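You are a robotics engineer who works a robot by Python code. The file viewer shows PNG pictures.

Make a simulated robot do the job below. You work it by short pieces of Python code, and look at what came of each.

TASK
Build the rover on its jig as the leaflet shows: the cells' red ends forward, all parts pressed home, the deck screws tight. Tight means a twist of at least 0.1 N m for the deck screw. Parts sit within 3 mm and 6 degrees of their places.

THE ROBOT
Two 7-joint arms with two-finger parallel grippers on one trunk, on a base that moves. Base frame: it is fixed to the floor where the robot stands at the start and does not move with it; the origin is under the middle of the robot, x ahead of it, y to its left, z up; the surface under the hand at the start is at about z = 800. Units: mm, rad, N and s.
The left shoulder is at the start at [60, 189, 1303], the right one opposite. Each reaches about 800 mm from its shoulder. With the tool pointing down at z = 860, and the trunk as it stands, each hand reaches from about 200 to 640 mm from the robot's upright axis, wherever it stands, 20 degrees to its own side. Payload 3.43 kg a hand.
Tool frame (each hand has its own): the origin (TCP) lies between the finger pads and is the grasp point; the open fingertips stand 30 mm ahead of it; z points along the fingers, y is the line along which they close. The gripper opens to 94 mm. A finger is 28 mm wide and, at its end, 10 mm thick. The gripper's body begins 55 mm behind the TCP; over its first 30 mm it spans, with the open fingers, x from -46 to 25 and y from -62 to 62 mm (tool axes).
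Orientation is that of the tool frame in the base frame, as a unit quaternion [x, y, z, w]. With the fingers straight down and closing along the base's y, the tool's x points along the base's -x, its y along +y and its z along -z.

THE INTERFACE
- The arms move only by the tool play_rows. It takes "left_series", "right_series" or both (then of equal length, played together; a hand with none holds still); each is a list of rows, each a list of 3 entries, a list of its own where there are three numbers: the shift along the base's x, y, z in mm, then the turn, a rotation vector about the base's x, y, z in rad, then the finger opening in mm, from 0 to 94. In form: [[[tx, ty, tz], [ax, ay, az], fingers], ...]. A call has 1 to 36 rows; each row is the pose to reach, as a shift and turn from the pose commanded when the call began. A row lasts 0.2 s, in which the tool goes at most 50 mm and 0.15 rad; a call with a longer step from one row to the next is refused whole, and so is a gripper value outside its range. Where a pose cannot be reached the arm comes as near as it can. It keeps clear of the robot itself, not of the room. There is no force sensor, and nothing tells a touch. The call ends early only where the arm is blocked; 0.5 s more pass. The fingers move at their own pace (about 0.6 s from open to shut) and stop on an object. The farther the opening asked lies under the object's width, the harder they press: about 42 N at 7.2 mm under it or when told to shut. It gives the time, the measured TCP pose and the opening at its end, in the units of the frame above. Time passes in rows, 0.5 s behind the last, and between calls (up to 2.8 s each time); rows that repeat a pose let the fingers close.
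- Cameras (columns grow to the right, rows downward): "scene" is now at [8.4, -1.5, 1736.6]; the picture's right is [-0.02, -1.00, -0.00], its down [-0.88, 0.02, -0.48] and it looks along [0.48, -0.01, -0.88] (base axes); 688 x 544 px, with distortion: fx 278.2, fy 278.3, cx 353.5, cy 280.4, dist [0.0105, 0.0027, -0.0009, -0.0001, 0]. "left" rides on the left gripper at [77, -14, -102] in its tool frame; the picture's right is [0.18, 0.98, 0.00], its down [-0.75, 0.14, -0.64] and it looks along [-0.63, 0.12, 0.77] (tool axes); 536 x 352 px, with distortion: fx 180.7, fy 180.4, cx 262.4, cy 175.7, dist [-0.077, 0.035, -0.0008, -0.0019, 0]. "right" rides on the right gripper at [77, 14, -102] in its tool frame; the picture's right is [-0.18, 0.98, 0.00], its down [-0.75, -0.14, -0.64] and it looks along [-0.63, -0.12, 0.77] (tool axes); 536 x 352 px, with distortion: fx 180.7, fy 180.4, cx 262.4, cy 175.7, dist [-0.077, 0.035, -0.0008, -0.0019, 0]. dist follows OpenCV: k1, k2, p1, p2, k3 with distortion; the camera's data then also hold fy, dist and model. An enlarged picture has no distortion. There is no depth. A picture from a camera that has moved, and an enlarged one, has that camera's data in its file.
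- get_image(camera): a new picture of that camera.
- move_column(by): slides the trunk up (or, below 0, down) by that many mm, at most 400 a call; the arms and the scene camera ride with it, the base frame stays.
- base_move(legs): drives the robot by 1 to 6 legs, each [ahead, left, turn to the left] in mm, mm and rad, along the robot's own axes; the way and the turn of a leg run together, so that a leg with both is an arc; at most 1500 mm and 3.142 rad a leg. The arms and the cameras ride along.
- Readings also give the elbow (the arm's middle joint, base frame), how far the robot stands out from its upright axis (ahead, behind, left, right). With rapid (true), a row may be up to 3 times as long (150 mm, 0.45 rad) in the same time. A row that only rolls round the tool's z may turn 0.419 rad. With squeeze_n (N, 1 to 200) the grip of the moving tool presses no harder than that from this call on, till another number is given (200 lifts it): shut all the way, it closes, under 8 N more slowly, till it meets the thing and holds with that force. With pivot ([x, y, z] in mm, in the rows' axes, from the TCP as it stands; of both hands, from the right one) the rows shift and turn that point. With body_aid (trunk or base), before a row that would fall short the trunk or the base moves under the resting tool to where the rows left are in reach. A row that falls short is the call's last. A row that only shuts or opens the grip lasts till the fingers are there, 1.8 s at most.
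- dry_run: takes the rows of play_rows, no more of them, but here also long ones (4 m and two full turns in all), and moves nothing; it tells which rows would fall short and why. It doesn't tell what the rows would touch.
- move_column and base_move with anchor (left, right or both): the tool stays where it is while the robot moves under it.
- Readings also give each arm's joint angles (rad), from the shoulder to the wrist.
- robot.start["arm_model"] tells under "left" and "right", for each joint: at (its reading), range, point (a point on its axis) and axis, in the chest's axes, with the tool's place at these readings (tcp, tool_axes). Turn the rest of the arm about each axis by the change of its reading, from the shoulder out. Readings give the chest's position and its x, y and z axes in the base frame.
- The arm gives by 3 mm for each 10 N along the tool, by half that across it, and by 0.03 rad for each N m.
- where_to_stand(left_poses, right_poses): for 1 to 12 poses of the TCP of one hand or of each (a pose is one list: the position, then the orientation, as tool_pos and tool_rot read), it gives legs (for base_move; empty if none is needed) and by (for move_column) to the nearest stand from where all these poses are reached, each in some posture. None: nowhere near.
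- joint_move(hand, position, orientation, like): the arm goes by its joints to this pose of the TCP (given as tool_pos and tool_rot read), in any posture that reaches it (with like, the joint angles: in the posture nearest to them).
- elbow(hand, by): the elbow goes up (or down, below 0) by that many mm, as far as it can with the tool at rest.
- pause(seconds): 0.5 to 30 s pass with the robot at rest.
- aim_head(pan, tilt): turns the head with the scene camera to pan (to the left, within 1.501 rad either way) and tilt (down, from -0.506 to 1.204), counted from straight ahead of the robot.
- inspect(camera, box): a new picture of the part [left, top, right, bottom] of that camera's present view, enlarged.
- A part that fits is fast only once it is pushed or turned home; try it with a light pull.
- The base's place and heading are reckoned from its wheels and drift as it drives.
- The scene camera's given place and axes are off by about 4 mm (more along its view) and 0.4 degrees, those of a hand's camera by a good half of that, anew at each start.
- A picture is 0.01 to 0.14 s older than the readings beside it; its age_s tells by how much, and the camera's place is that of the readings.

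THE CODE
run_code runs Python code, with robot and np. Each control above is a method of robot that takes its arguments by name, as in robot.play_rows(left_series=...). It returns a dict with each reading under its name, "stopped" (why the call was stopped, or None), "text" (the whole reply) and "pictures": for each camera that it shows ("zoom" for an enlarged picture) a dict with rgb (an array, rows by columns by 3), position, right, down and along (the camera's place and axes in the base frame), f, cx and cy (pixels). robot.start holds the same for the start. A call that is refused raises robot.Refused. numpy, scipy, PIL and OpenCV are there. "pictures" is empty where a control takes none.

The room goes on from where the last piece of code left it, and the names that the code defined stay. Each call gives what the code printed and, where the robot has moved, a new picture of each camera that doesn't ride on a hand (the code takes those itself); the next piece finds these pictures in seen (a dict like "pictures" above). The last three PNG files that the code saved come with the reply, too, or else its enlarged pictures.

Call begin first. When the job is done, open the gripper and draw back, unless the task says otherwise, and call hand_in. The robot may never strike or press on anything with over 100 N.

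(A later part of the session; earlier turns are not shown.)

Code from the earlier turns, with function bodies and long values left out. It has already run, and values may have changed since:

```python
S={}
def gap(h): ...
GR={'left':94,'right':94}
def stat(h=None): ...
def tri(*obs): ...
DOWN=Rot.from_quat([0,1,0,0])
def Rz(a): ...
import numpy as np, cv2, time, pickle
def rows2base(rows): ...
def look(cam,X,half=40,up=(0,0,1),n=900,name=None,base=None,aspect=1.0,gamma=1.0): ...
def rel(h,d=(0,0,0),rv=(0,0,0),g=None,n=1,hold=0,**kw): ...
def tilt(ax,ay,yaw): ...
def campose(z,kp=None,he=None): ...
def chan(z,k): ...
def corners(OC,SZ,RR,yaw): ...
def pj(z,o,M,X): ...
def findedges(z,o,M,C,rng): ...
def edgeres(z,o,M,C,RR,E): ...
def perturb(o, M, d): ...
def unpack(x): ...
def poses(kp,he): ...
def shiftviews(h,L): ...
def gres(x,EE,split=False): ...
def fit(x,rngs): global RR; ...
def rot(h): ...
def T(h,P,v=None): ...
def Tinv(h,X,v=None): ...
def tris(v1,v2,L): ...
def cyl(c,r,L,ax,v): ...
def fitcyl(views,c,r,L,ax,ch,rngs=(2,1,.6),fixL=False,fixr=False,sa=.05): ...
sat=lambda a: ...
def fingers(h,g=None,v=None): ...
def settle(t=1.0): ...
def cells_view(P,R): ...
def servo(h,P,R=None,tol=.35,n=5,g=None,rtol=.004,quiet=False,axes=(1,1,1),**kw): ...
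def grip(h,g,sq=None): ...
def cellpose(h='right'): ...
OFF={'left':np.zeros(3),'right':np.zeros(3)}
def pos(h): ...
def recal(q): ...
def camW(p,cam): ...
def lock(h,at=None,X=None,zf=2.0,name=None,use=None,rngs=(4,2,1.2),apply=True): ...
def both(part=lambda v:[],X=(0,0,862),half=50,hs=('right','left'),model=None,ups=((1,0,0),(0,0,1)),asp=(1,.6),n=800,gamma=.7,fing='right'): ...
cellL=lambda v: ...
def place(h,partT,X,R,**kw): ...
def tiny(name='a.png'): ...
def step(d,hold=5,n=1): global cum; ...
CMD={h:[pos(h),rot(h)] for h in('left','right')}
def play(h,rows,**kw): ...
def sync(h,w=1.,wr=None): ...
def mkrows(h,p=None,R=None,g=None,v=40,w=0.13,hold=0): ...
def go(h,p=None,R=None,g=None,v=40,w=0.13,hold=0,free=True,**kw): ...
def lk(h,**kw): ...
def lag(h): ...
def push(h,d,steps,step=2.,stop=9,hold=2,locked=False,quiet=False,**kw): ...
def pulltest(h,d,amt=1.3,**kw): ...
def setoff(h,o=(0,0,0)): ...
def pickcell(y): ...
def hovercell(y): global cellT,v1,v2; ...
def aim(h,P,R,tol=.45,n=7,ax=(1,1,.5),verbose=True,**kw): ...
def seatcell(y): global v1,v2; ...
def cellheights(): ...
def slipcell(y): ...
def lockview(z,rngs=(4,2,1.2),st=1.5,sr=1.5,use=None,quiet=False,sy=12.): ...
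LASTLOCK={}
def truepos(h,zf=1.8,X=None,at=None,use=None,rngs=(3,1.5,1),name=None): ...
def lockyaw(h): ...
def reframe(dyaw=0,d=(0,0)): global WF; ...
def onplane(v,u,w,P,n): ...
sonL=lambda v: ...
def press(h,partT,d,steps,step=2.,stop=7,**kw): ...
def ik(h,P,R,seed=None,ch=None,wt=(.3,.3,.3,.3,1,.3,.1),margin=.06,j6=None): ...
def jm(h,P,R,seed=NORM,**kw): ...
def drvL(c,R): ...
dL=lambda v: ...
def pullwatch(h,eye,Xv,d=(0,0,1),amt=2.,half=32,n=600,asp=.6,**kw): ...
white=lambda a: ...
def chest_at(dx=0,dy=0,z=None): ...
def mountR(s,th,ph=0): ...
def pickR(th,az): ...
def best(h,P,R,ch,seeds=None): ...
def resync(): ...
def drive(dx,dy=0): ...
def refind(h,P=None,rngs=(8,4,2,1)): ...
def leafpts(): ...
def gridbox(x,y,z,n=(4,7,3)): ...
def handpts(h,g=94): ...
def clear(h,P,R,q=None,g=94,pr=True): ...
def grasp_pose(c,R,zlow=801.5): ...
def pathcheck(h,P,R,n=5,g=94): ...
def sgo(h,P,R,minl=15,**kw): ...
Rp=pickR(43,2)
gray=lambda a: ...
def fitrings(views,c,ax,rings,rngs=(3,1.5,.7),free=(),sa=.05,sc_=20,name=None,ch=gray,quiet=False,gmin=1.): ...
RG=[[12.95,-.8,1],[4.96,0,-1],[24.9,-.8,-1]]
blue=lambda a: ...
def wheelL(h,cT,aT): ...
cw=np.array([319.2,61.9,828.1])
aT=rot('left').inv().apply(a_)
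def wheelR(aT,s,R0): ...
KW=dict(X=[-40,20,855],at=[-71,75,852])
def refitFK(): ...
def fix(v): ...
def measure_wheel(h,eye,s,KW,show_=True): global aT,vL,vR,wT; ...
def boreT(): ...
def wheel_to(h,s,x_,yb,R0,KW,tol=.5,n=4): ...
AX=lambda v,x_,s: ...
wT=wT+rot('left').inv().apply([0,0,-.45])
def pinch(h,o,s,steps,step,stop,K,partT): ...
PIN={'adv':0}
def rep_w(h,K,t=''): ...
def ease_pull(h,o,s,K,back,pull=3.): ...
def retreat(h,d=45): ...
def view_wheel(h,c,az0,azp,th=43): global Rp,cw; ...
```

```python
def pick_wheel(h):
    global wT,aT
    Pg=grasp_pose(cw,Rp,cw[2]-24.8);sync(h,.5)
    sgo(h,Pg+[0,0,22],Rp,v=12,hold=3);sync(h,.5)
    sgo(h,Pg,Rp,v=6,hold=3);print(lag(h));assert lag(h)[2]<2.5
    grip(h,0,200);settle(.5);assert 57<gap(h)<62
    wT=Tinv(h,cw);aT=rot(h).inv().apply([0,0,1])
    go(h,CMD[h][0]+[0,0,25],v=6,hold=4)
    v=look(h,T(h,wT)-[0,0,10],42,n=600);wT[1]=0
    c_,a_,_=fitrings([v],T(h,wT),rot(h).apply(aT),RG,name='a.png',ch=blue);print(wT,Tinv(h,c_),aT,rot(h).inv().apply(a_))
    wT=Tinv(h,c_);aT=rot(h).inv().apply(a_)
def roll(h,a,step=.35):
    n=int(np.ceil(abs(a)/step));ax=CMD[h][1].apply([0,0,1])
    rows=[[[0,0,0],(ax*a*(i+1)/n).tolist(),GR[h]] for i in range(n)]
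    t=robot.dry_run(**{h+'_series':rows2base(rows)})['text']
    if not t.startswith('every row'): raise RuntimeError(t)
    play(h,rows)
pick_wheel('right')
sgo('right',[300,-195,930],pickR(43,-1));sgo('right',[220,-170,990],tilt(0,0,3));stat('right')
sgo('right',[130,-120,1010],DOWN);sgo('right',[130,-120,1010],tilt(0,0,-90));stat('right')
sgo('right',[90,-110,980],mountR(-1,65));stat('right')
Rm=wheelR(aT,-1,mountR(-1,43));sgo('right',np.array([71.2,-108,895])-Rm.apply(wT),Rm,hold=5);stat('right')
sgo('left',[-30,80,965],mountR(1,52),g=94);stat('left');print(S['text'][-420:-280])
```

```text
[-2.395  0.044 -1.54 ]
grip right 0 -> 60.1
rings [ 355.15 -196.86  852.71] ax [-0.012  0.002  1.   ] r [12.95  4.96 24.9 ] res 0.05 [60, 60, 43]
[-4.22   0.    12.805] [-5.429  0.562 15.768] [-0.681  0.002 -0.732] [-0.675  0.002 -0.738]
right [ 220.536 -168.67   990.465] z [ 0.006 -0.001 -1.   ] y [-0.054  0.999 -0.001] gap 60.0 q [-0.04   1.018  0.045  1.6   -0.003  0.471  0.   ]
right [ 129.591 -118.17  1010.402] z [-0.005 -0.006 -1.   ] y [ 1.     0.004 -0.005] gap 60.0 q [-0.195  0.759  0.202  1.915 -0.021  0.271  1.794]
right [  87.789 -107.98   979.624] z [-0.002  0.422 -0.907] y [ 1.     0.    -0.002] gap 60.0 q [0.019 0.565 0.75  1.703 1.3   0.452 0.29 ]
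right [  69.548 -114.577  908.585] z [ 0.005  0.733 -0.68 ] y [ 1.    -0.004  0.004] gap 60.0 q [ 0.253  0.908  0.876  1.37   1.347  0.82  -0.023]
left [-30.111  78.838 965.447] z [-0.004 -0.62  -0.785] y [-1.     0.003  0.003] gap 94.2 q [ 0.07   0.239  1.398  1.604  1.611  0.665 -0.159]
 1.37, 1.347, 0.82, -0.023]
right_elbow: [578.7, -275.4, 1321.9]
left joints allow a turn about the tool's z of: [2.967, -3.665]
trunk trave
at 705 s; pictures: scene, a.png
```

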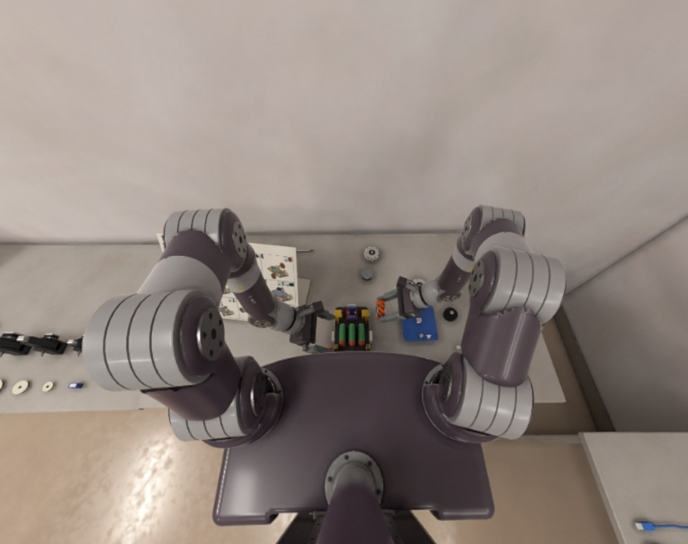

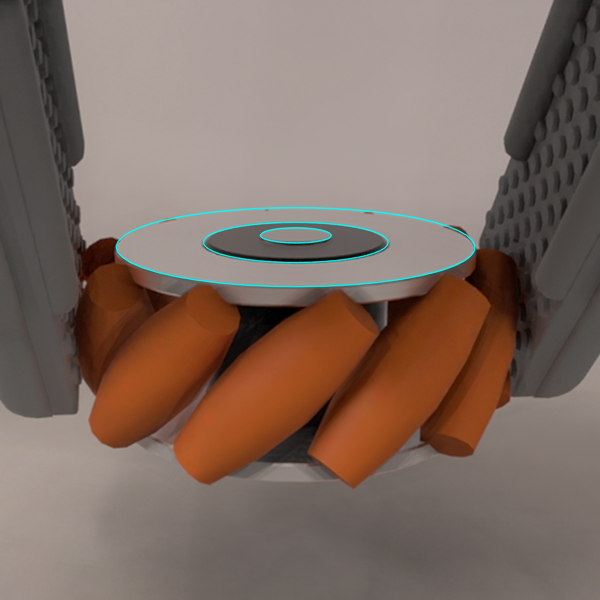

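```python
roll('left',np.radians(150));stat('left')
sgo('left',[40,60,945],tilt(-36,0,-65),hold=5);stat('left')
KW2=dict(X=[40,-20,855],at=[71,-75,852])
setoff('left');measure_wheel('right','left',-1,KW2)
```

```text
left [-30.62   80.206 966.526] z [-0.    -0.617 -0.787] y [ 0.867  0.392 -0.308] gap 94.2 q [ 0.079  0.143  1.499  1.545  1.539  0.661 -2.695]
left [ 37.641  61.847 947.963] z [-0.001 -0.586 -0.81 ] y [ 0.906  0.342 -0.249] gap 94.2 q [-0.035  0.354  1.363  1.326  1.459  0.63  -2.539]
{'left': array([-1.456,  0.167, -1.018]), 'right': array([ 0.047, -0.553, -1.015])} [ 0.4 -0.9 -1.3] [ 0.7  1.  -4.5] (110, np.float64(0.2542786029300721)) (156, np.float64(0.23577498680944142))
rings [  69.93 -106.57  893.93] ax [-0.001 -1.     0.003] r [12.95  4.96 24.9 ] res 0.11 [60, 60, 60]
rings [ 69.24 -78.31 896.1 ] ax [ 0.002  1.    -0.002] r [12.97 24.9 ] res 0.08 [60, 60]
bore own [ 69.96 -80.07 893.84] eye [ 69.78 -80.07 895.42] diff [-0.18  0.    1.59]
[-4.579  0.523 15.313] [-0.677  0.003 -0.736]
at 709 s; pictures: scene, a.png
```

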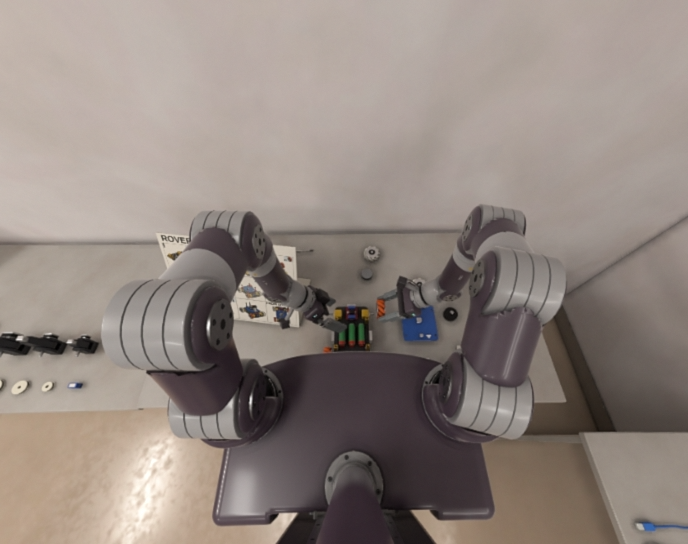

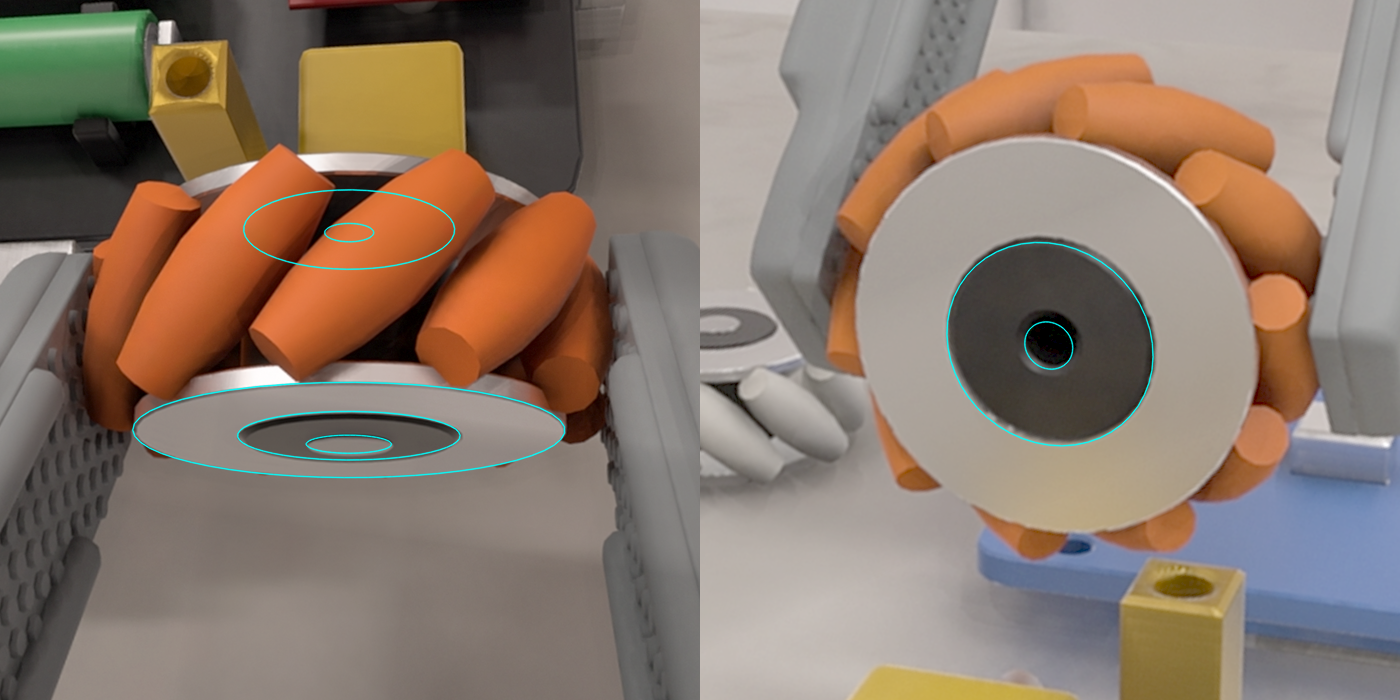

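```python
wT=wT+rot('right').inv().apply([0,0,-.45])
def backrest(o,s,x_,ytip,z=874,R=DOWN):
    "o rests on side s; ytip is the face it leans on"
    K=dict(X=[np.sign(x_)*40,s*20,855],at=[x_,s*75,852])
    sgo(o,[x_,s*(ytip+19),920],R,g=0,hold=5)
    lk(o,rngs=(7,4,2,1),**K);sync(o);print(OFF[o],LASTLOCK[o]['lockq'])
    sgo(o,[x_,s*(ytip+15.5),z],R,v=8,hold=4,minl=8);lk(o,**K);sync(o,.7)
    go(o,[x_,s*(ytip+10.3),z],R,v=3,hold=3);lk(o,name='c.png',**K);print('rest',pos(o),lag(o))
sgo('left',[50,80,970],tilt(-15,0,-30));sgo('left',[60,90,960],DOWN,g=0);stat('left')
backrest('left',1,71.2,73.7)
lk('right',**KW2);sync('right')
wheel_to('right',-1,71.2,82,mountR(-1,43),KW2,tol=1,n=1)
e=wheel_to('right',-1,71.2,77,mountR(-1,43),KW2,tol=.5,n=6)
assert e<.9
PIN={'adv':0}
pinch('right','left',-1,7,1.5,2.5,KW2,boreT())
```

```text
left [ 61.104  89.345 958.009] z [-0.005 -0.002 -1.   ] y [ 0.003  1.    -0.002] gap 0.3 q [-0.328  0.817  0.298  2.028  1.546  0.003 -1.232]
[0.851 0.276 0.173] (87, np.float64(0.1801563530039605))
rest [ 70.373  84.524 874.336] [-0.827  0.524  0.336]
{'fing': (254, 835), 'body': (301, 869), 'cam': (275, 964), 'wrist': (330, 902), 'fore': (388, 956), 'upper': (426, 1212)}
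aim right [[-1.0, -0.4, -0.7]] [2.6 1.4 2.3] OFF [-0.2 -0.5 -0.8]
{'fing': (254, 835), 'body': (298, 868), 'cam': (270, 963), 'wrist': (326, 902), 'fore': (383, 956), 'upper': (422, 1212)}
aim right [[0.5, 0.3, -0.6], [0.3, -0.1, 0.2], [0.4, 0.4, 0.5], [0.2, -0.1, 0.2]] [ 2.5 -3.2  2.4] OFF [ 0.2 -0.3 -0.8]
pinch 0 bore [ 71.3 -75.7 852.2] lag [ 1.  -0.1  0.5] chassis [0.9 0.1 0. ] yaw -2.0 rest lag [-0.7  0.6  0.3] gap 60.0
pinch 1 bore [ 71.3 -74.1 851.9] lag [ 0.5 -0.5  0.2] chassis [ 0.5 -0.4 -0. ] yaw 1.0 rest lag [-0.7  0.6  0.3] gap 60.0
pinch 2 bore [ 71.2 -73.1 851.9] lag [ 0.5 -0.3  0.5] chassis [0.7 0.2 0.3] yaw -2.0 rest lag [-0.8  0.5  0.3] gap 60.0
pinch 3 bore [ 71.  -71.6 850.7] lag [-0.4 -0.5 -0.9] chassis [-0.   0.   0.1] yaw -3.0 rest lag [-1.7  0.9 -0.1] gap 60.0
pinch 4 bore [ 71.1 -71.2 851. ] lag [ 0.5 -0.3 -0.1] chassis [0.7 1.3 0.5] yaw -8.0 rest lag [-0.7  0.5  0.5] gap 60.0
pinch 5 bore [ 70.7 -69.5 850.8] lag [ 0.6 -0.6 -0.5] chassis [1.4 0.8 0.2] yaw -6.0 rest lag [-0.6  0.4  0.5] gap 60.0
pinch 6 bore [ 70.8 -67.9 850.9] lag [-0.   0.2  0.2] chassis [0.7 1.4 0.9] yaw -7.0 rest lag [-0.5  0.4  0.1] gap 60.0
at 728 s; pictures: scene, c.png
```

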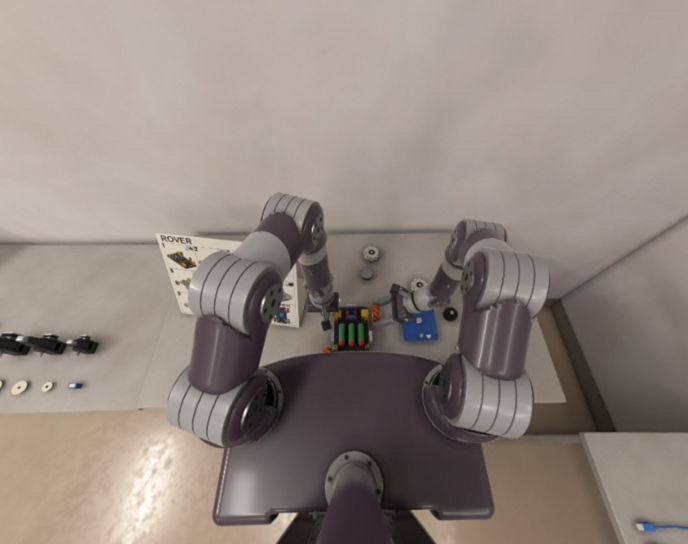

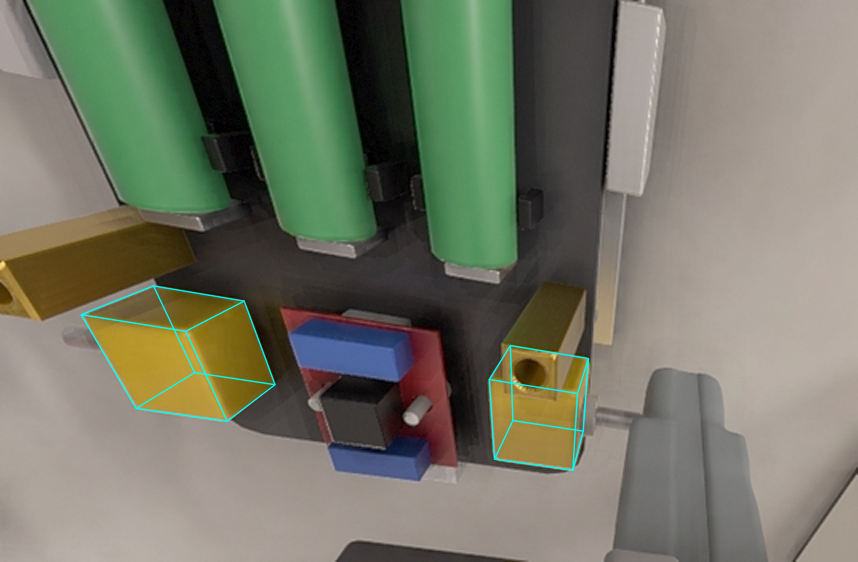

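```python
pinch('right','left',-1,12,1.5,5.6,KW2,boreT())
bk=-lag('right')[1]
ease_pull('right','left',-1,KW2,bk,3.)
v=look('right',[71,-62,852],32,n=500,up=(0,1,0),name='a.png',gamma=.7)
```

```text
pinch 0 bore [ 70.9 -66.2 850.9] lag [ 0.5 -0.3 -0.8] chassis [ 1.   0.9 -0.2] yaw -7.0 rest lag [-0.7  0.5  0.5] gap 60.0
pinch 1 bore [ 71.  -64.5 851.1] lag [ 0.7  0.3 -0. ] chassis [1.  1.2 0.4] yaw -7.0 rest lag [-0.8  0.5  0.5] gap 60.0
pinch 2 bore [ 71.  -62.6 851.1] lag [0.5 0.9 0.3] chassis [0.9 1.4 0.8] yaw -7.0 rest lag [-1.6  0.7 -0.1] gap 60.0
pinch 3 bore [ 71.  -61.4 851. ] lag [-0.1  0.5  0.6] chassis [0.2 1.3 1.1] yaw -6.0 rest lag [-1.6  0.8 -0.1] gap 60.0
pinch 4 bore [ 71.1 -61.3 850.7] lag [ 0.2 -0.9  0.7] chassis [0.3 1.2 1.3] yaw -5.0 rest lag [-1.6  0.5 -0.1] gap 60.0
pinch 5 bore [ 70.9 -61.5 850.9] lag [ 0.3 -0.9  1.6] chassis [0.5 2.8 1.9] yaw -13.0 rest lag [-2.5  1.5  0.3] gap 60.0
pinch 6 bore [ 70.9 -61.5 850.8] lag [ 0.2 -2.6  1.9] chassis [0.3 2.6 2.2] yaw -14.0 rest lag [-2.4  1.5  0.3] gap 60.0
pinch 7 bore [ 70.9 -61.5 850.8] lag [-0.1 -4.   1.7] chassis [0.  2.6 2. ] yaw -14.0 rest lag [-1.3  2.5  0.8] gap 60.0
pinch 8 bore [ 71.  -61.3 850.7] lag [-0.5 -5.3  1. ] chassis [-0.5  2.7  1.4] yaw -11.0 rest lag [-1.4  3.2  1. ] gap 60.0
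pinch 9 bore [ 70.9 -61.2 850.9] lag [ 1.6 -7.3  1.8] chassis [1.7 2.2 1.9] yaw -18.0 rest lag [-1.4  2.8  0.5] gap 60.0
eased bore [ 71.2 -61.3 850.9] lag [ 1.1 -2.2 -0.8] chassis [ 1.1  0.2 -0.2] yaw -9.0
pull bore [ 71.1 -61.2 850.7] lag [ 0.2 -1.  -1.4] chassis [ 0.3  0.3 -0.6] yaw -8.0
pull bore [ 71.2 -61.1 850.6] lag [ 0.2 -0.5 -1.6] chassis [ 0.2 -0.3 -0.7] yaw -6.0
pull bore [ 71.2 -61.2 850.7] lag [-0.1 -0.7 -1.1] chassis [ 0.1 -1.4 -0.3] yaw -2.0
at 741 s; pictures: scene, a.png
```

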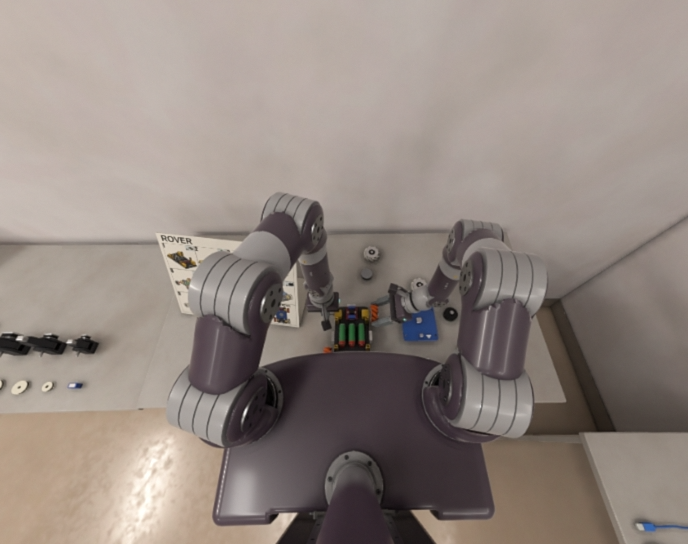

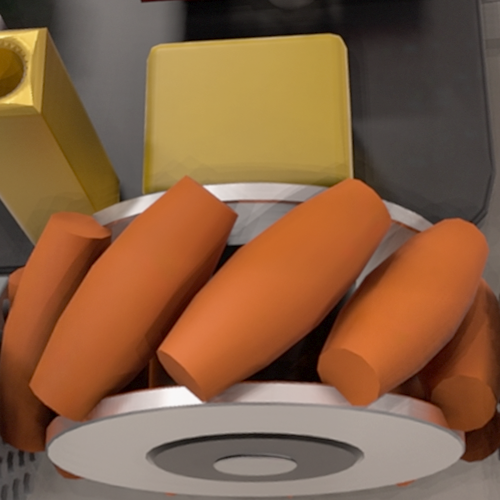

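```python
rel('left',(0,6,0),n=2,hold=1)
for i in range(3):
    rel('right',(0,-1.2,0),hold=2);rep_w('right',KW2,'pull')
tiny()
```

```text
pull bore [ 71.3 -61.1 850.6] lag [-0.3  0.2 -1.8] chassis [-0.2 -1.7 -0.9] yaw -1.0
pull bore [ 71.3 -61.1 850.6] lag [ 0.4  1.7 -2.2] chassis [ 0.6 -1.5 -1.3] yaw 2.0
pull bore [ 71.3 -61.2 850.7] lag [ 0.9  3.1 -1.5] chassis [ 1.2 -1.2 -0.7] yaw 5.0
at 744 s; pictures: scene, a.png
```

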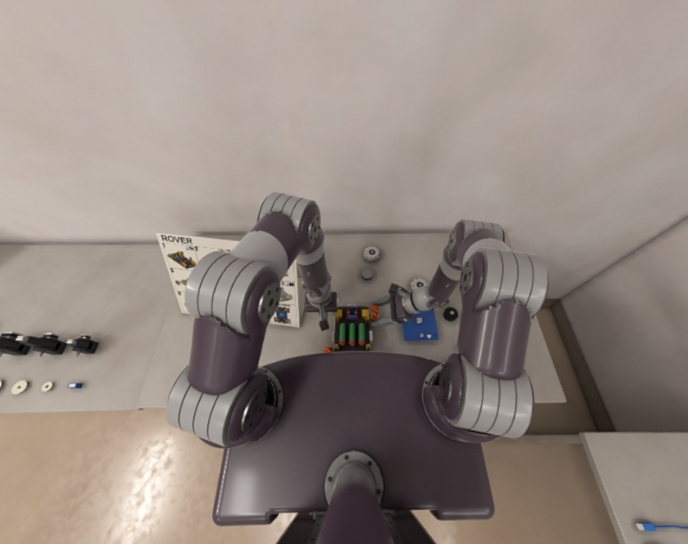

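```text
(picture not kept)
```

```python
rel('right',(0,3.8,0),n=2,hold=2);grip('right',76);retreat('right',30);go('right',CMD['right'][0]+[0,0,50])
go('left',[71,92,930],v=15);go('left',[20,90,1000],DOWN,g=94,hold=5)
lk('left',rngs=(6,3,1.5,1),zf=2.2,name='b.png');print(OFF,lockyaw('left'));sync('left')
sgo('right',[90,-110,980],mountR(-1,65));sgo('right',[130,-130,1010],tilt(0,0,-90));sgo('right',[130,-200,1010],tilt(0,0,-5));stat('right')
view_wheel('right',[191,-247,828],-7.5,-7.5,40)
```

```text
grip right 76 -> 75.6
{'left': array([-1.354,  0.842,  2.144]), 'right': array([ 0.247, -0.254, -0.75 ])} [ 0.358  3.157 -1.159]
right [ 129.619 -200.018 1010.454] z [-0.     0.004 -1.   ] y [0.082 0.997 0.004] gap 75.6 q [0.037 0.789 0.105 2.012 0.012 0.234 0.045]
right [ 158.977 -243.952  883.22 ] z [ 0.641 -0.081 -0.764] y [0.13  0.992 0.004] gap 94.0 q [ 0.148  1.196  0.398  1.855 -0.007 -1.011  0.002]
coarse [ 195.534 -248.19   822.791] [0.338 0.338]
rings [ 195.42 -247.7   824.32] ax [-0.004  0.004  1.   ] r [12.95  4.96 24.9 ] res 0.19 [60, 60, 57, 57, 60, 59]
at 763 s; pictures: scene, b.png, a.png
```

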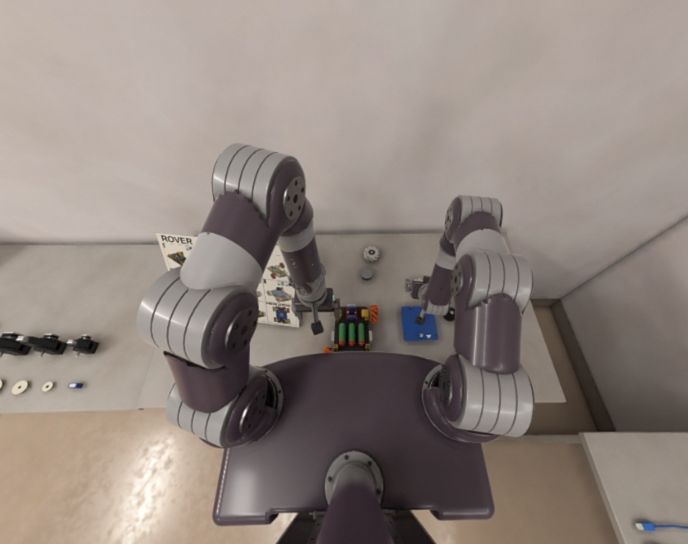

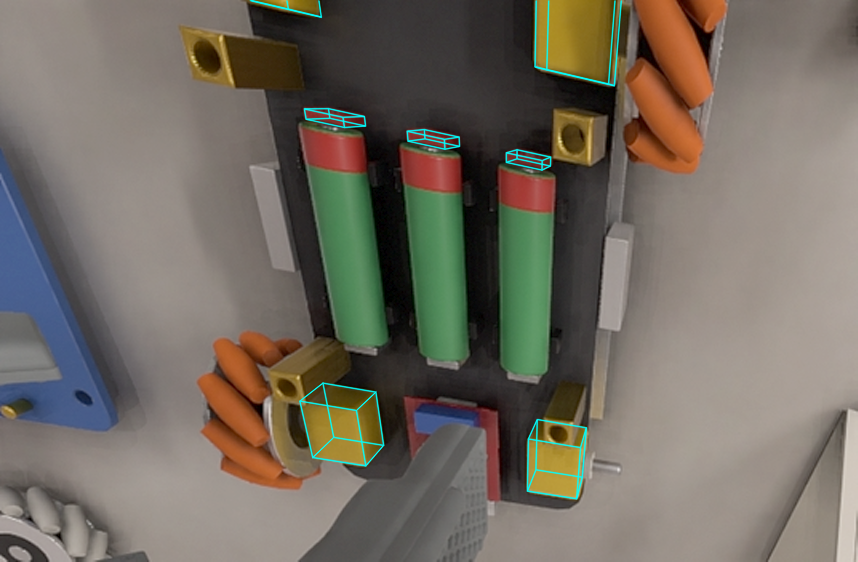

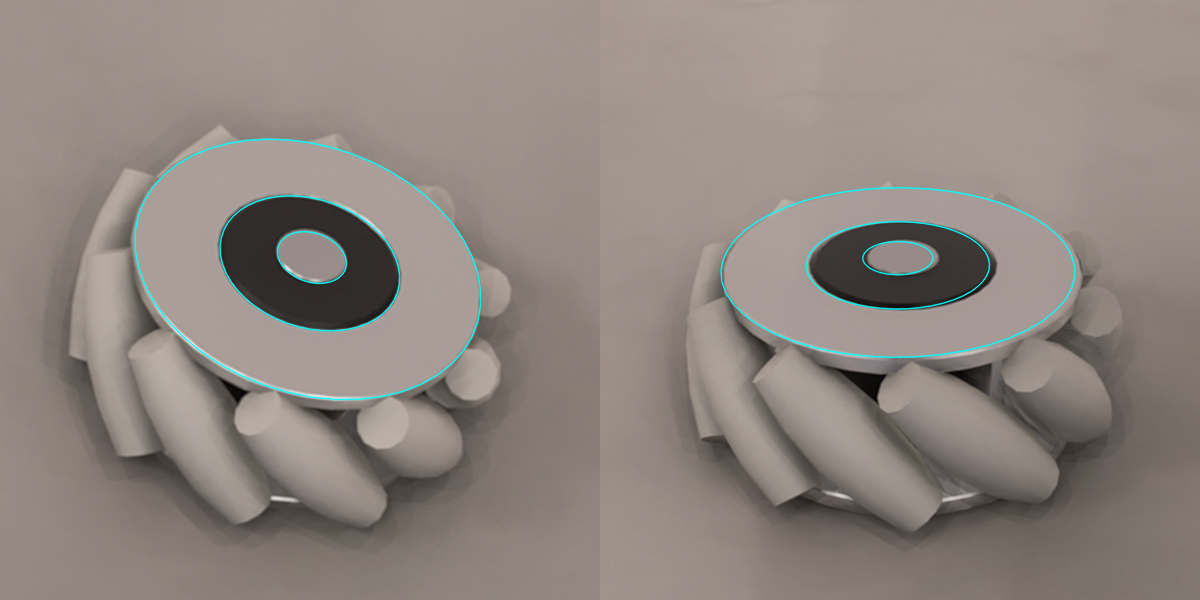

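```python
def remeasure(h):
    global cw
    v=look(h,cw-[0,0,8],42,n=700)
    cw,aw,_=fitrings([v],cw,[0,0,1],RG,sa=.002,name='b.png',ch=blue);print(lag(h));sync(h,1)
remeasure('right')
assert 824<cw[2]<831
pick_wheel('right')
```

```text
rings [ 192.19 -247.72  825.94] ax [-0. -0.  1.] r [12.95  4.96 24.9 ] res 0.10 [60, 60, 60]
[-1.725 -0.941 -0.26 ]
[0.116 0.985 1.376]
grip right 0 -> 60.7
rings [ 194.51 -246.85  849.04] ax [-0.003  0.002  1.   ] r [12.95  4.96 24.9 ] res 0.10 [60, 60, 55]
[-0.687  0.    11.449] [-2.227  0.604 13.557] [-0.639 -0.002 -0.77 ] [-0.634  0.    -0.773]
at 769 s; pictures: scene, b.png, a.png
```

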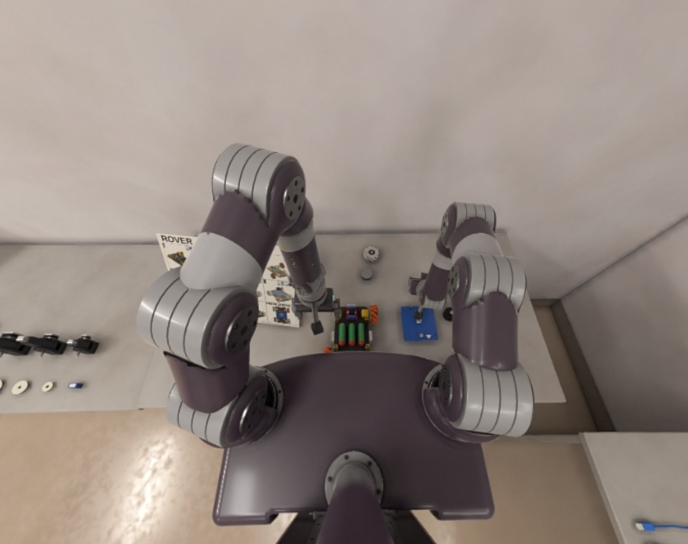

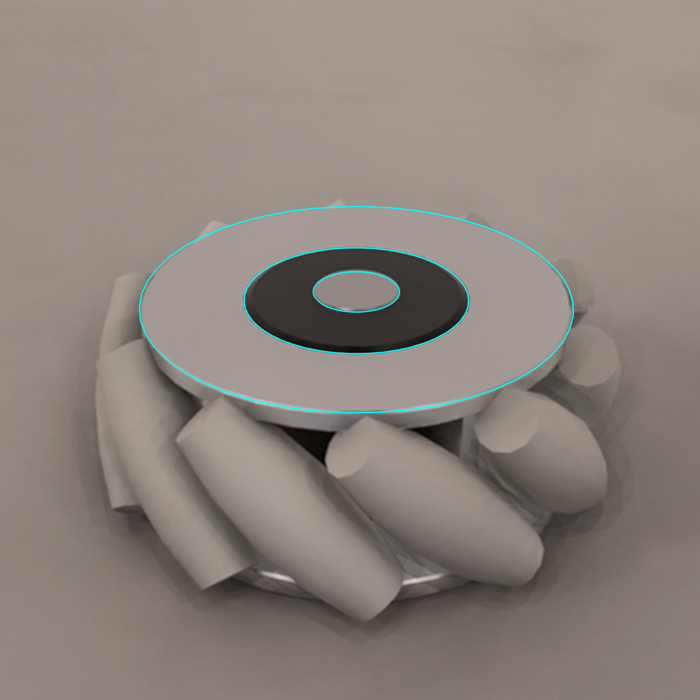

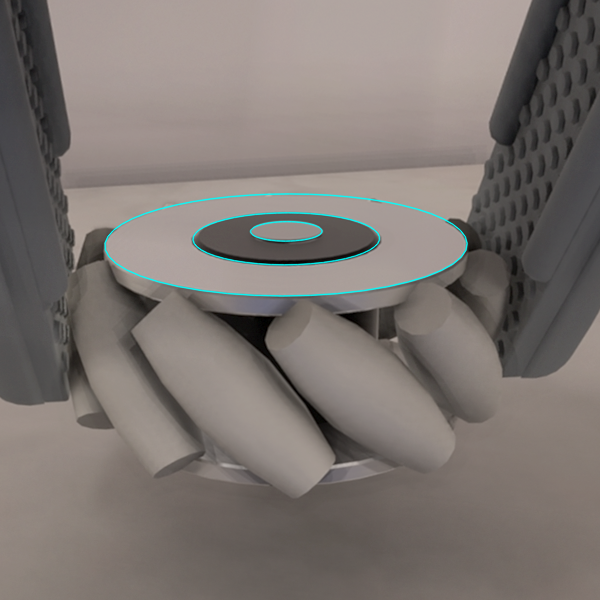

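```python
sgo('left',[-40,130,950],DOWN);sgo('left',[-50,130,950],tilt(0,0,-90));stat('left')
sgo('left',[-50,100,950],tilt(-20,0,-90));sgo('left',[-50,70,935],tilt(-38,0,-90),hold=5);stat('left')
sgo('right',[170,-240,930],pickR(40,-7));sgo('right',[170,-220,1000],tilt(0,0,-4));stat('right')
sgo('right',[130,-150,1010],tilt(0,0,-90));stat('right')
sgo('right',[70,-130,990],mountR(-1,65));stat('right')
Rm=wheelR(aT,-1,mountR(-1,40));sgo('right',[-20,-120,950],Rm);sgo('right',np.array([-71.2,-108,895])-Rm.apply(wT),Rm,hold=5);stat('right')
KW3=dict(X=[-40,-20,855],at=[-71,-75,852])
setoff('left');lk('right',rngs=(8,5,3,1.5,1),**KW3);measure_wheel('right','left',-1,KW3)
```

```text
left [-51.981 126.183 951.725] z [-0.006  0.004 -1.   ] y [ 1.    -0.003 -0.006] gap 93.9 q [-0.33  -0.016  1.513  1.656  0.557 -0.007 -1.812]
left [-49.562  66.244 935.038] z [-0.006 -0.614 -0.79 ] y [ 1.    -0.    -0.008] gap 93.9 q [ 0.023  0.695  1.049  1.784 -1.152 -0.735 -0.585]
right [ 168.762 -219.088 1002.264] z [-0.005 -0.    -1.   ] y [ 0.068  0.998 -0.   ] gap 60.7 q [ 0.08   0.965  0.04   1.833 -0.003  0.307  0.002]
right [ 128.359 -148.798 1011.874] z [-0.003  0.003 -1.   ] y [ 1.     0.007 -0.003] gap 60.7 q [-0.106  0.848  0.124  1.967  0.012  0.204  1.67 ]
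right [  70.621 -128.32   991.801] z [-0.002  0.429 -0.903] y [ 1.     0.005 -0.001] gap 60.7 q [0.094 0.529 0.838 1.693 1.316 0.456 0.185]
right [ -71.671 -117.316  906.102] z [-0.001  0.775 -0.632] y [ 1.     0.    -0.001] gap 60.7 q [ 0.504  0.878  1.208  1.428  1.407  0.763 -0.482]
{'left': array([-0.559,  1.734,  0.227]), 'right': array([-0.497,  0.004,  0.148])} [ 0.5 -2.7 -2. ] [ 0.5  1.7 -2.8] (116, np.float64(0.21446609870455036)) (91, np.float64(0.20696740372772304))
rings [ -71.57 -108.05  895.67] ax [ 0.001 -1.    -0.005] r [12.95  4.96 24.9 ] res 0.09 [60, 60, 60]
rings [-71.52 -80.63 897.45] ax [-0.001  1.     0.006] r [12.95 24.9 ] res 0.08 [60, 60]
bore own [-71.61 -81.55 895.79] eye [-71.55 -81.55 897.21] diff [ 0.06 -0.    1.42]
[-1.578  0.623 13.24 ] [-0.635  0.001 -0.772]
at 787 s; pictures: scene, a.png
```

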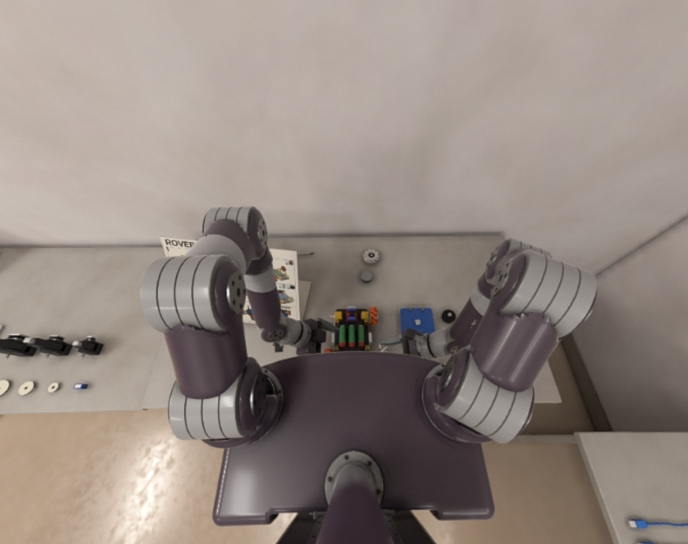

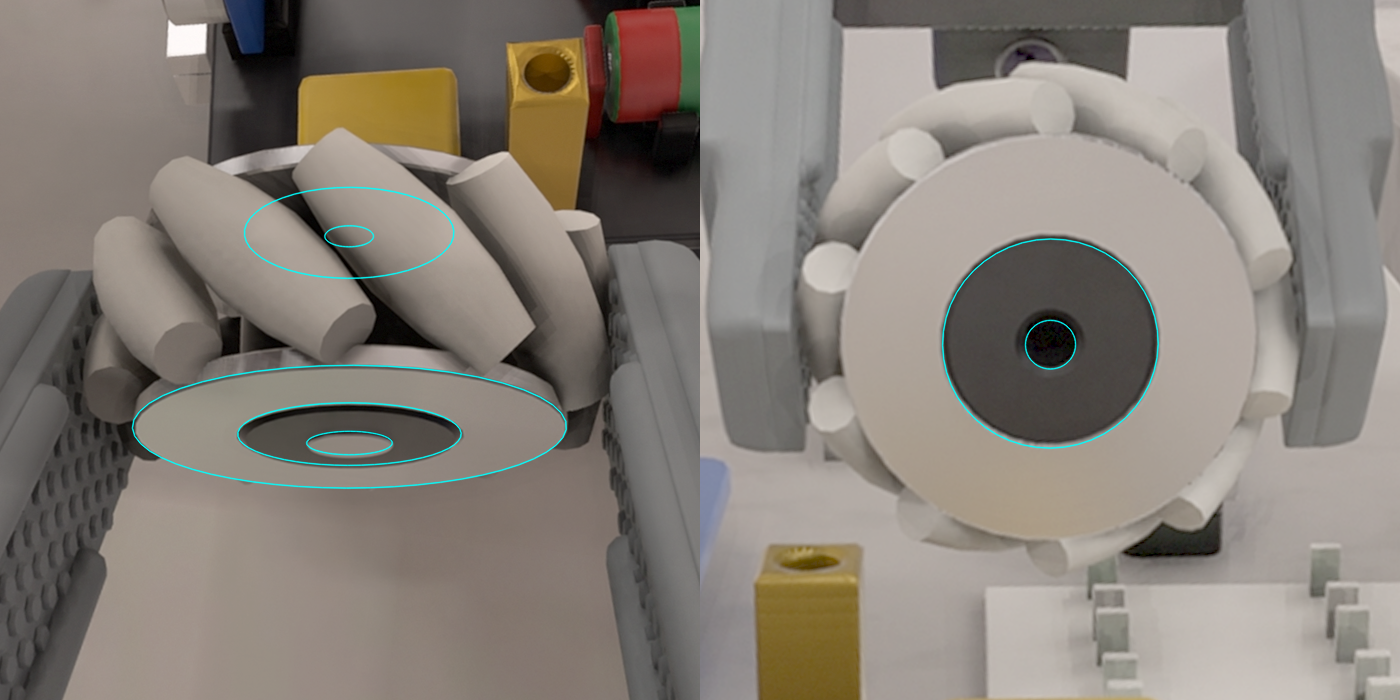

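```python
wT=wT+rot('right').inv().apply([0,0,.25])
def caprest(o,s,x_,R,K):
    cT=np.array([-13.2,0,29.2]);P=np.array([x_,s*88.2,851.5])-R.apply(cT)
    sgo(o,P+[0,s*8,60],R,g=0,hold=5);lk(o,zf=2.2,rngs=(7,4,2,1),**K);sync(o);print(OFF[o],LASTLOCK[o]['lockq'])
    sgo(o,P+[0,s*4,0],R,v=10,hold=4);lk(o,zf=2.2,**K);sync(o,.7)
    go(o,P,R,v=3,hold=3);lk(o,zf=2.2,name='c.png',**K);print('rest',T(o,cT),lag(o),LASTLOCK[o]['lockq'])
caprest('left',1,-71.2,tilt(-38,0,-90),dict(X=[-40,30,858],at=[-71,88,852]))
def pinch(h,o,s,steps,step,stop,K,partT,ratio=.6):
    for i in range(steps):
        S['bad']=False;f=max(0,lag(h)[1]*s);want=ratio*f
        if abs(want-PIN['adv'])>.6: rel(o,(0,s*(want-PIN['adv']),0),hold=0);PIN['adv']=want
        rel(h,(0,-s*step,0),hold=2);p_fk=pos(h);t=truepos(h,**K)
        print('pinch',i,'bore',(T(h,partT)+t-p_fk).round(1),'lag',lag(h).round(1),'chassis',(p_fk-t).round(1),'yaw',lockyaw(h)[2].round(0),'rest lag',lag(o).round(1),'gap',gap(h))
        if S['bad'] or lag(h)[1]*s>stop: break
lk('right',**KW3);sync('right')
wheel_to('right',-1,-71.2,82,mountR(-1,40),KW3,tol=1,n=1)
e=wheel_to('right',-1,-71.2,77,mountR(-1,40),KW3,tol=.5,n=6)
assert e<.9
PIN={'adv':0}
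pinch('right','left',-1,8,1.5,2.5,KW3,boreT(),.9)
```

```text
[-0.167  1.458  0.124] (61, np.float64(0.24133851743682067))
rest [-70.069  87.307 851.394] [ 1.083 -0.982  0.062] (41, np.float64(0.15710894162274902))
{'fing': (278, 831), 'body': (332, 860), 'cam': (328, 958), 'wrist': (374, 892), 'fore': (436, 942), 'upper': (477, 1192)}
aim right [[1.5, -2.6, -0.8], [-1.2, 0.8, 0.8]] [-4.8  4.8  0.2] OFF [0.2 0.2 0. ]
{'fing': (273, 831), 'body': (327, 860), 'cam': (324, 958), 'wrist': (370, 892), 'fore': (432, 943), 'upper': (472, 1193)}
aim right [[-0.6, 0.9, -0.8], [-0.8, 0.9, 0.6], [-0.0, 0.8, -0.1]] [-5.  -2.8  0.2] OFF [-0.3  0.  -0.2]
pinch 0 bore [-71.6 -74.8 851.6] lag [-0.4  0.  -0.1] chassis [-0.  -0.3 -0.1] yaw 0.0 rest lag [ 1.1 -1.1  0.1] gap 60.7
pinch 1 bore [-70.5 -72.9 851.9] lag [0.8 0.3 0.2] chassis [ 0.1 -0.5 -0.2] yaw 0.0 rest lag [ 1.3 -0.9  0. ] gap 60.7
pinch 2 bore [-70.6 -72.3 851.9] lag [-0.3  0.1  0.5] chassis [-1.   0.3  0.1] yaw -1.0 rest lag [ 1.2 -1.1  0.1] gap 60.7
pinch 3 bore [-71.2 -70.7 851.2] lag [-0.5  0.3 -0.1] chassis [-0.4  0.4  0.3] yaw 3.0 rest lag [ 1.3 -0.9  0. ] gap 60.7
pinch 4 bore [-70.5 -69.8 851.7] lag [ 0.6 -0.5 -0.1] chassis [-0.2  0.1 -0.3] yaw 4.0 rest lag [ 1.2 -1.   0.1] gap 60.7
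pinch 5 bore [-70.5 -68.3 852. ] lag [ 0.5 -0.3  0.4] chassis [-0.3  0.3 -0.2] yaw 3.0 rest lag [ 1.  -0.7 -0.1] gap 60.7
pinch 6 bore [-70.6 -66.7 852.1] lag [ 0.3 -0.1  0.3] chassis [-0.3  0.4 -0.3] yaw 4.0 rest lag [ 1.  -0.6 -0.1] gap 60.7
pinch 7 bore [-70.6 -64.  851.5] lag [ 0.1  0.8 -0.1] chassis [-0.5  0.2 -0.1] yaw 3.0 rest lag [ 1.1 -0.9  0.1] gap 60.7
at 803 s; pictures: scene, c.png
```

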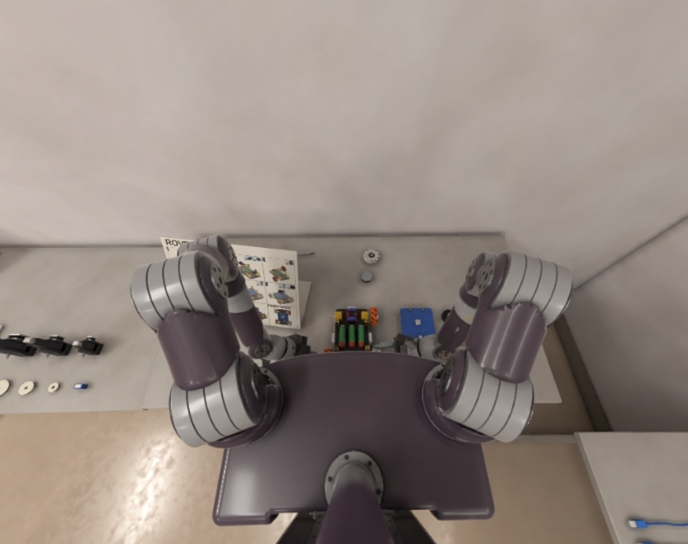

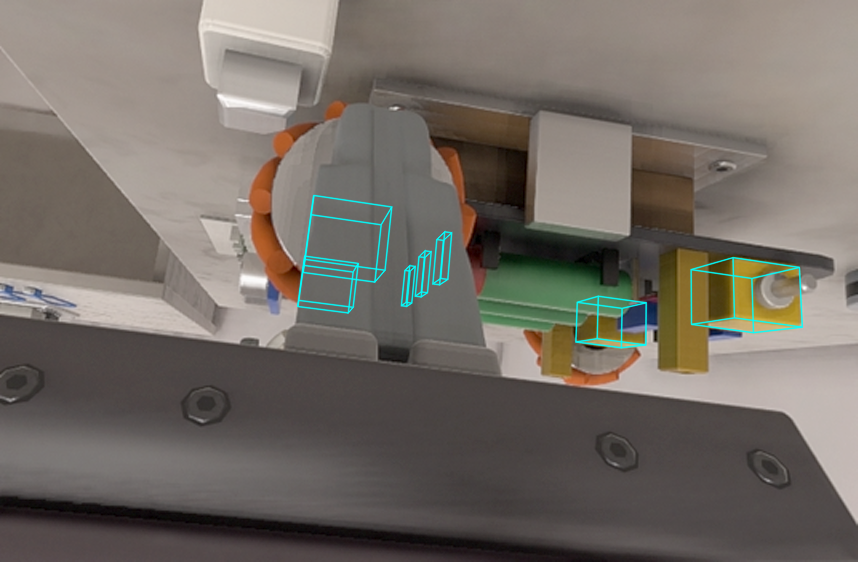

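```python
def finish_wheel(h,o,s,K,ratio=.9,stop=5.6):
    pinch(h,o,s,10,1.5,stop,K,boreT(),ratio)
    bk=lag(h)[1]*s
    rel(h,(0,s*bk/2,0),hold=1);rel(o,(0,-s*PIN['adv']/2,0),hold=1);rel(h,(0,s*bk/2,0),hold=1);rel(o,(0,-s*(PIN['adv']/2+5),0),n=2,hold=2);PIN['adv']=0
    rep_w(h,K,'eased');n=0
    while n<6:
        rel(h,(0,s*1.2,0),hold=2);b=rep_w(h,K,'pull');n+=1
        if lag(h)[1]*s<-2 or abs(b[1])>62.6: break
    return b,n
b,n=finish_wheel('right','left',-1,KW3)
v=look('right',[-71,-62,852],32,n=500,up=(0,1,0),name='a.png',gamma=.7)
```

```text
pinch 0 bore [-70.7 -62.9 851. ] lag [-0.2  0.6 -0.5] chassis [-0.8  0.4  0.1] yaw 3.0 rest lag [ 1.2 -0.9  0. ] gap 60.7
pinch 1 bore [-70.9 -61.4 851.6] lag [ 0.5  0.4 -0.3] chassis [ 0.3  0.2 -0.6] yaw 4.0 rest lag [ 1.  -0.9  0.1] gap 60.7
pinch 2 bore [-70.8 -60.9 850.9] lag [ 1.1 -1.1 -0.1] chassis [ 0.7 -0.3  0.4] yaw 2.0 rest lag [ 0.6 -0.9  0.1] gap 60.7
pinch 3 bore [-70.8 -61.3 851.5] lag [ 0.1 -2.   0.2] chassis [-0.3  0.6 -0. ] yaw 2.0 rest lag [ 1.   0.1 -0.5] gap 60.7
pinch 4 bore [-70.8 -61.  851.1] lag [-1.3 -3.5  1. ] chassis [-1.8  0.3  1.2] yaw -0.0 rest lag [0.  0.5 1. ] gap 60.7
pinch 5 bore [-70.8 -61.5 851.8] lag [-0.3 -5.5  0.9] chassis [-0.7  0.3  0.2] yaw -0.0 rest lag [-0.6  1.4  0.6] gap 60.7
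pinch 6 bore [-70.8 -60.9 850.8] lag [ 2.3 -6.4  0.4] chassis [1.8 0.3 0.6] yaw -2.0 rest lag [2.9 3.7 0.1] gap 60.7
eased bore [-70.8 -61.3 851.5] lag [-0.5 -0.1 -0. ] chassis [-0.8  0.6 -0.2] yaw 2.0
pull bore [-70.8 -61.3 851.5] lag [-0.4  1.   0. ] chassis [-0.7  0.5 -0.2] yaw 3.0
pull bore [-70.7 -60.9 850.9] lag [1.1 2.7 1.3] chassis [0.7 0.7 1.7] yaw 4.0
at 814 s; pictures: scene, a.png
```

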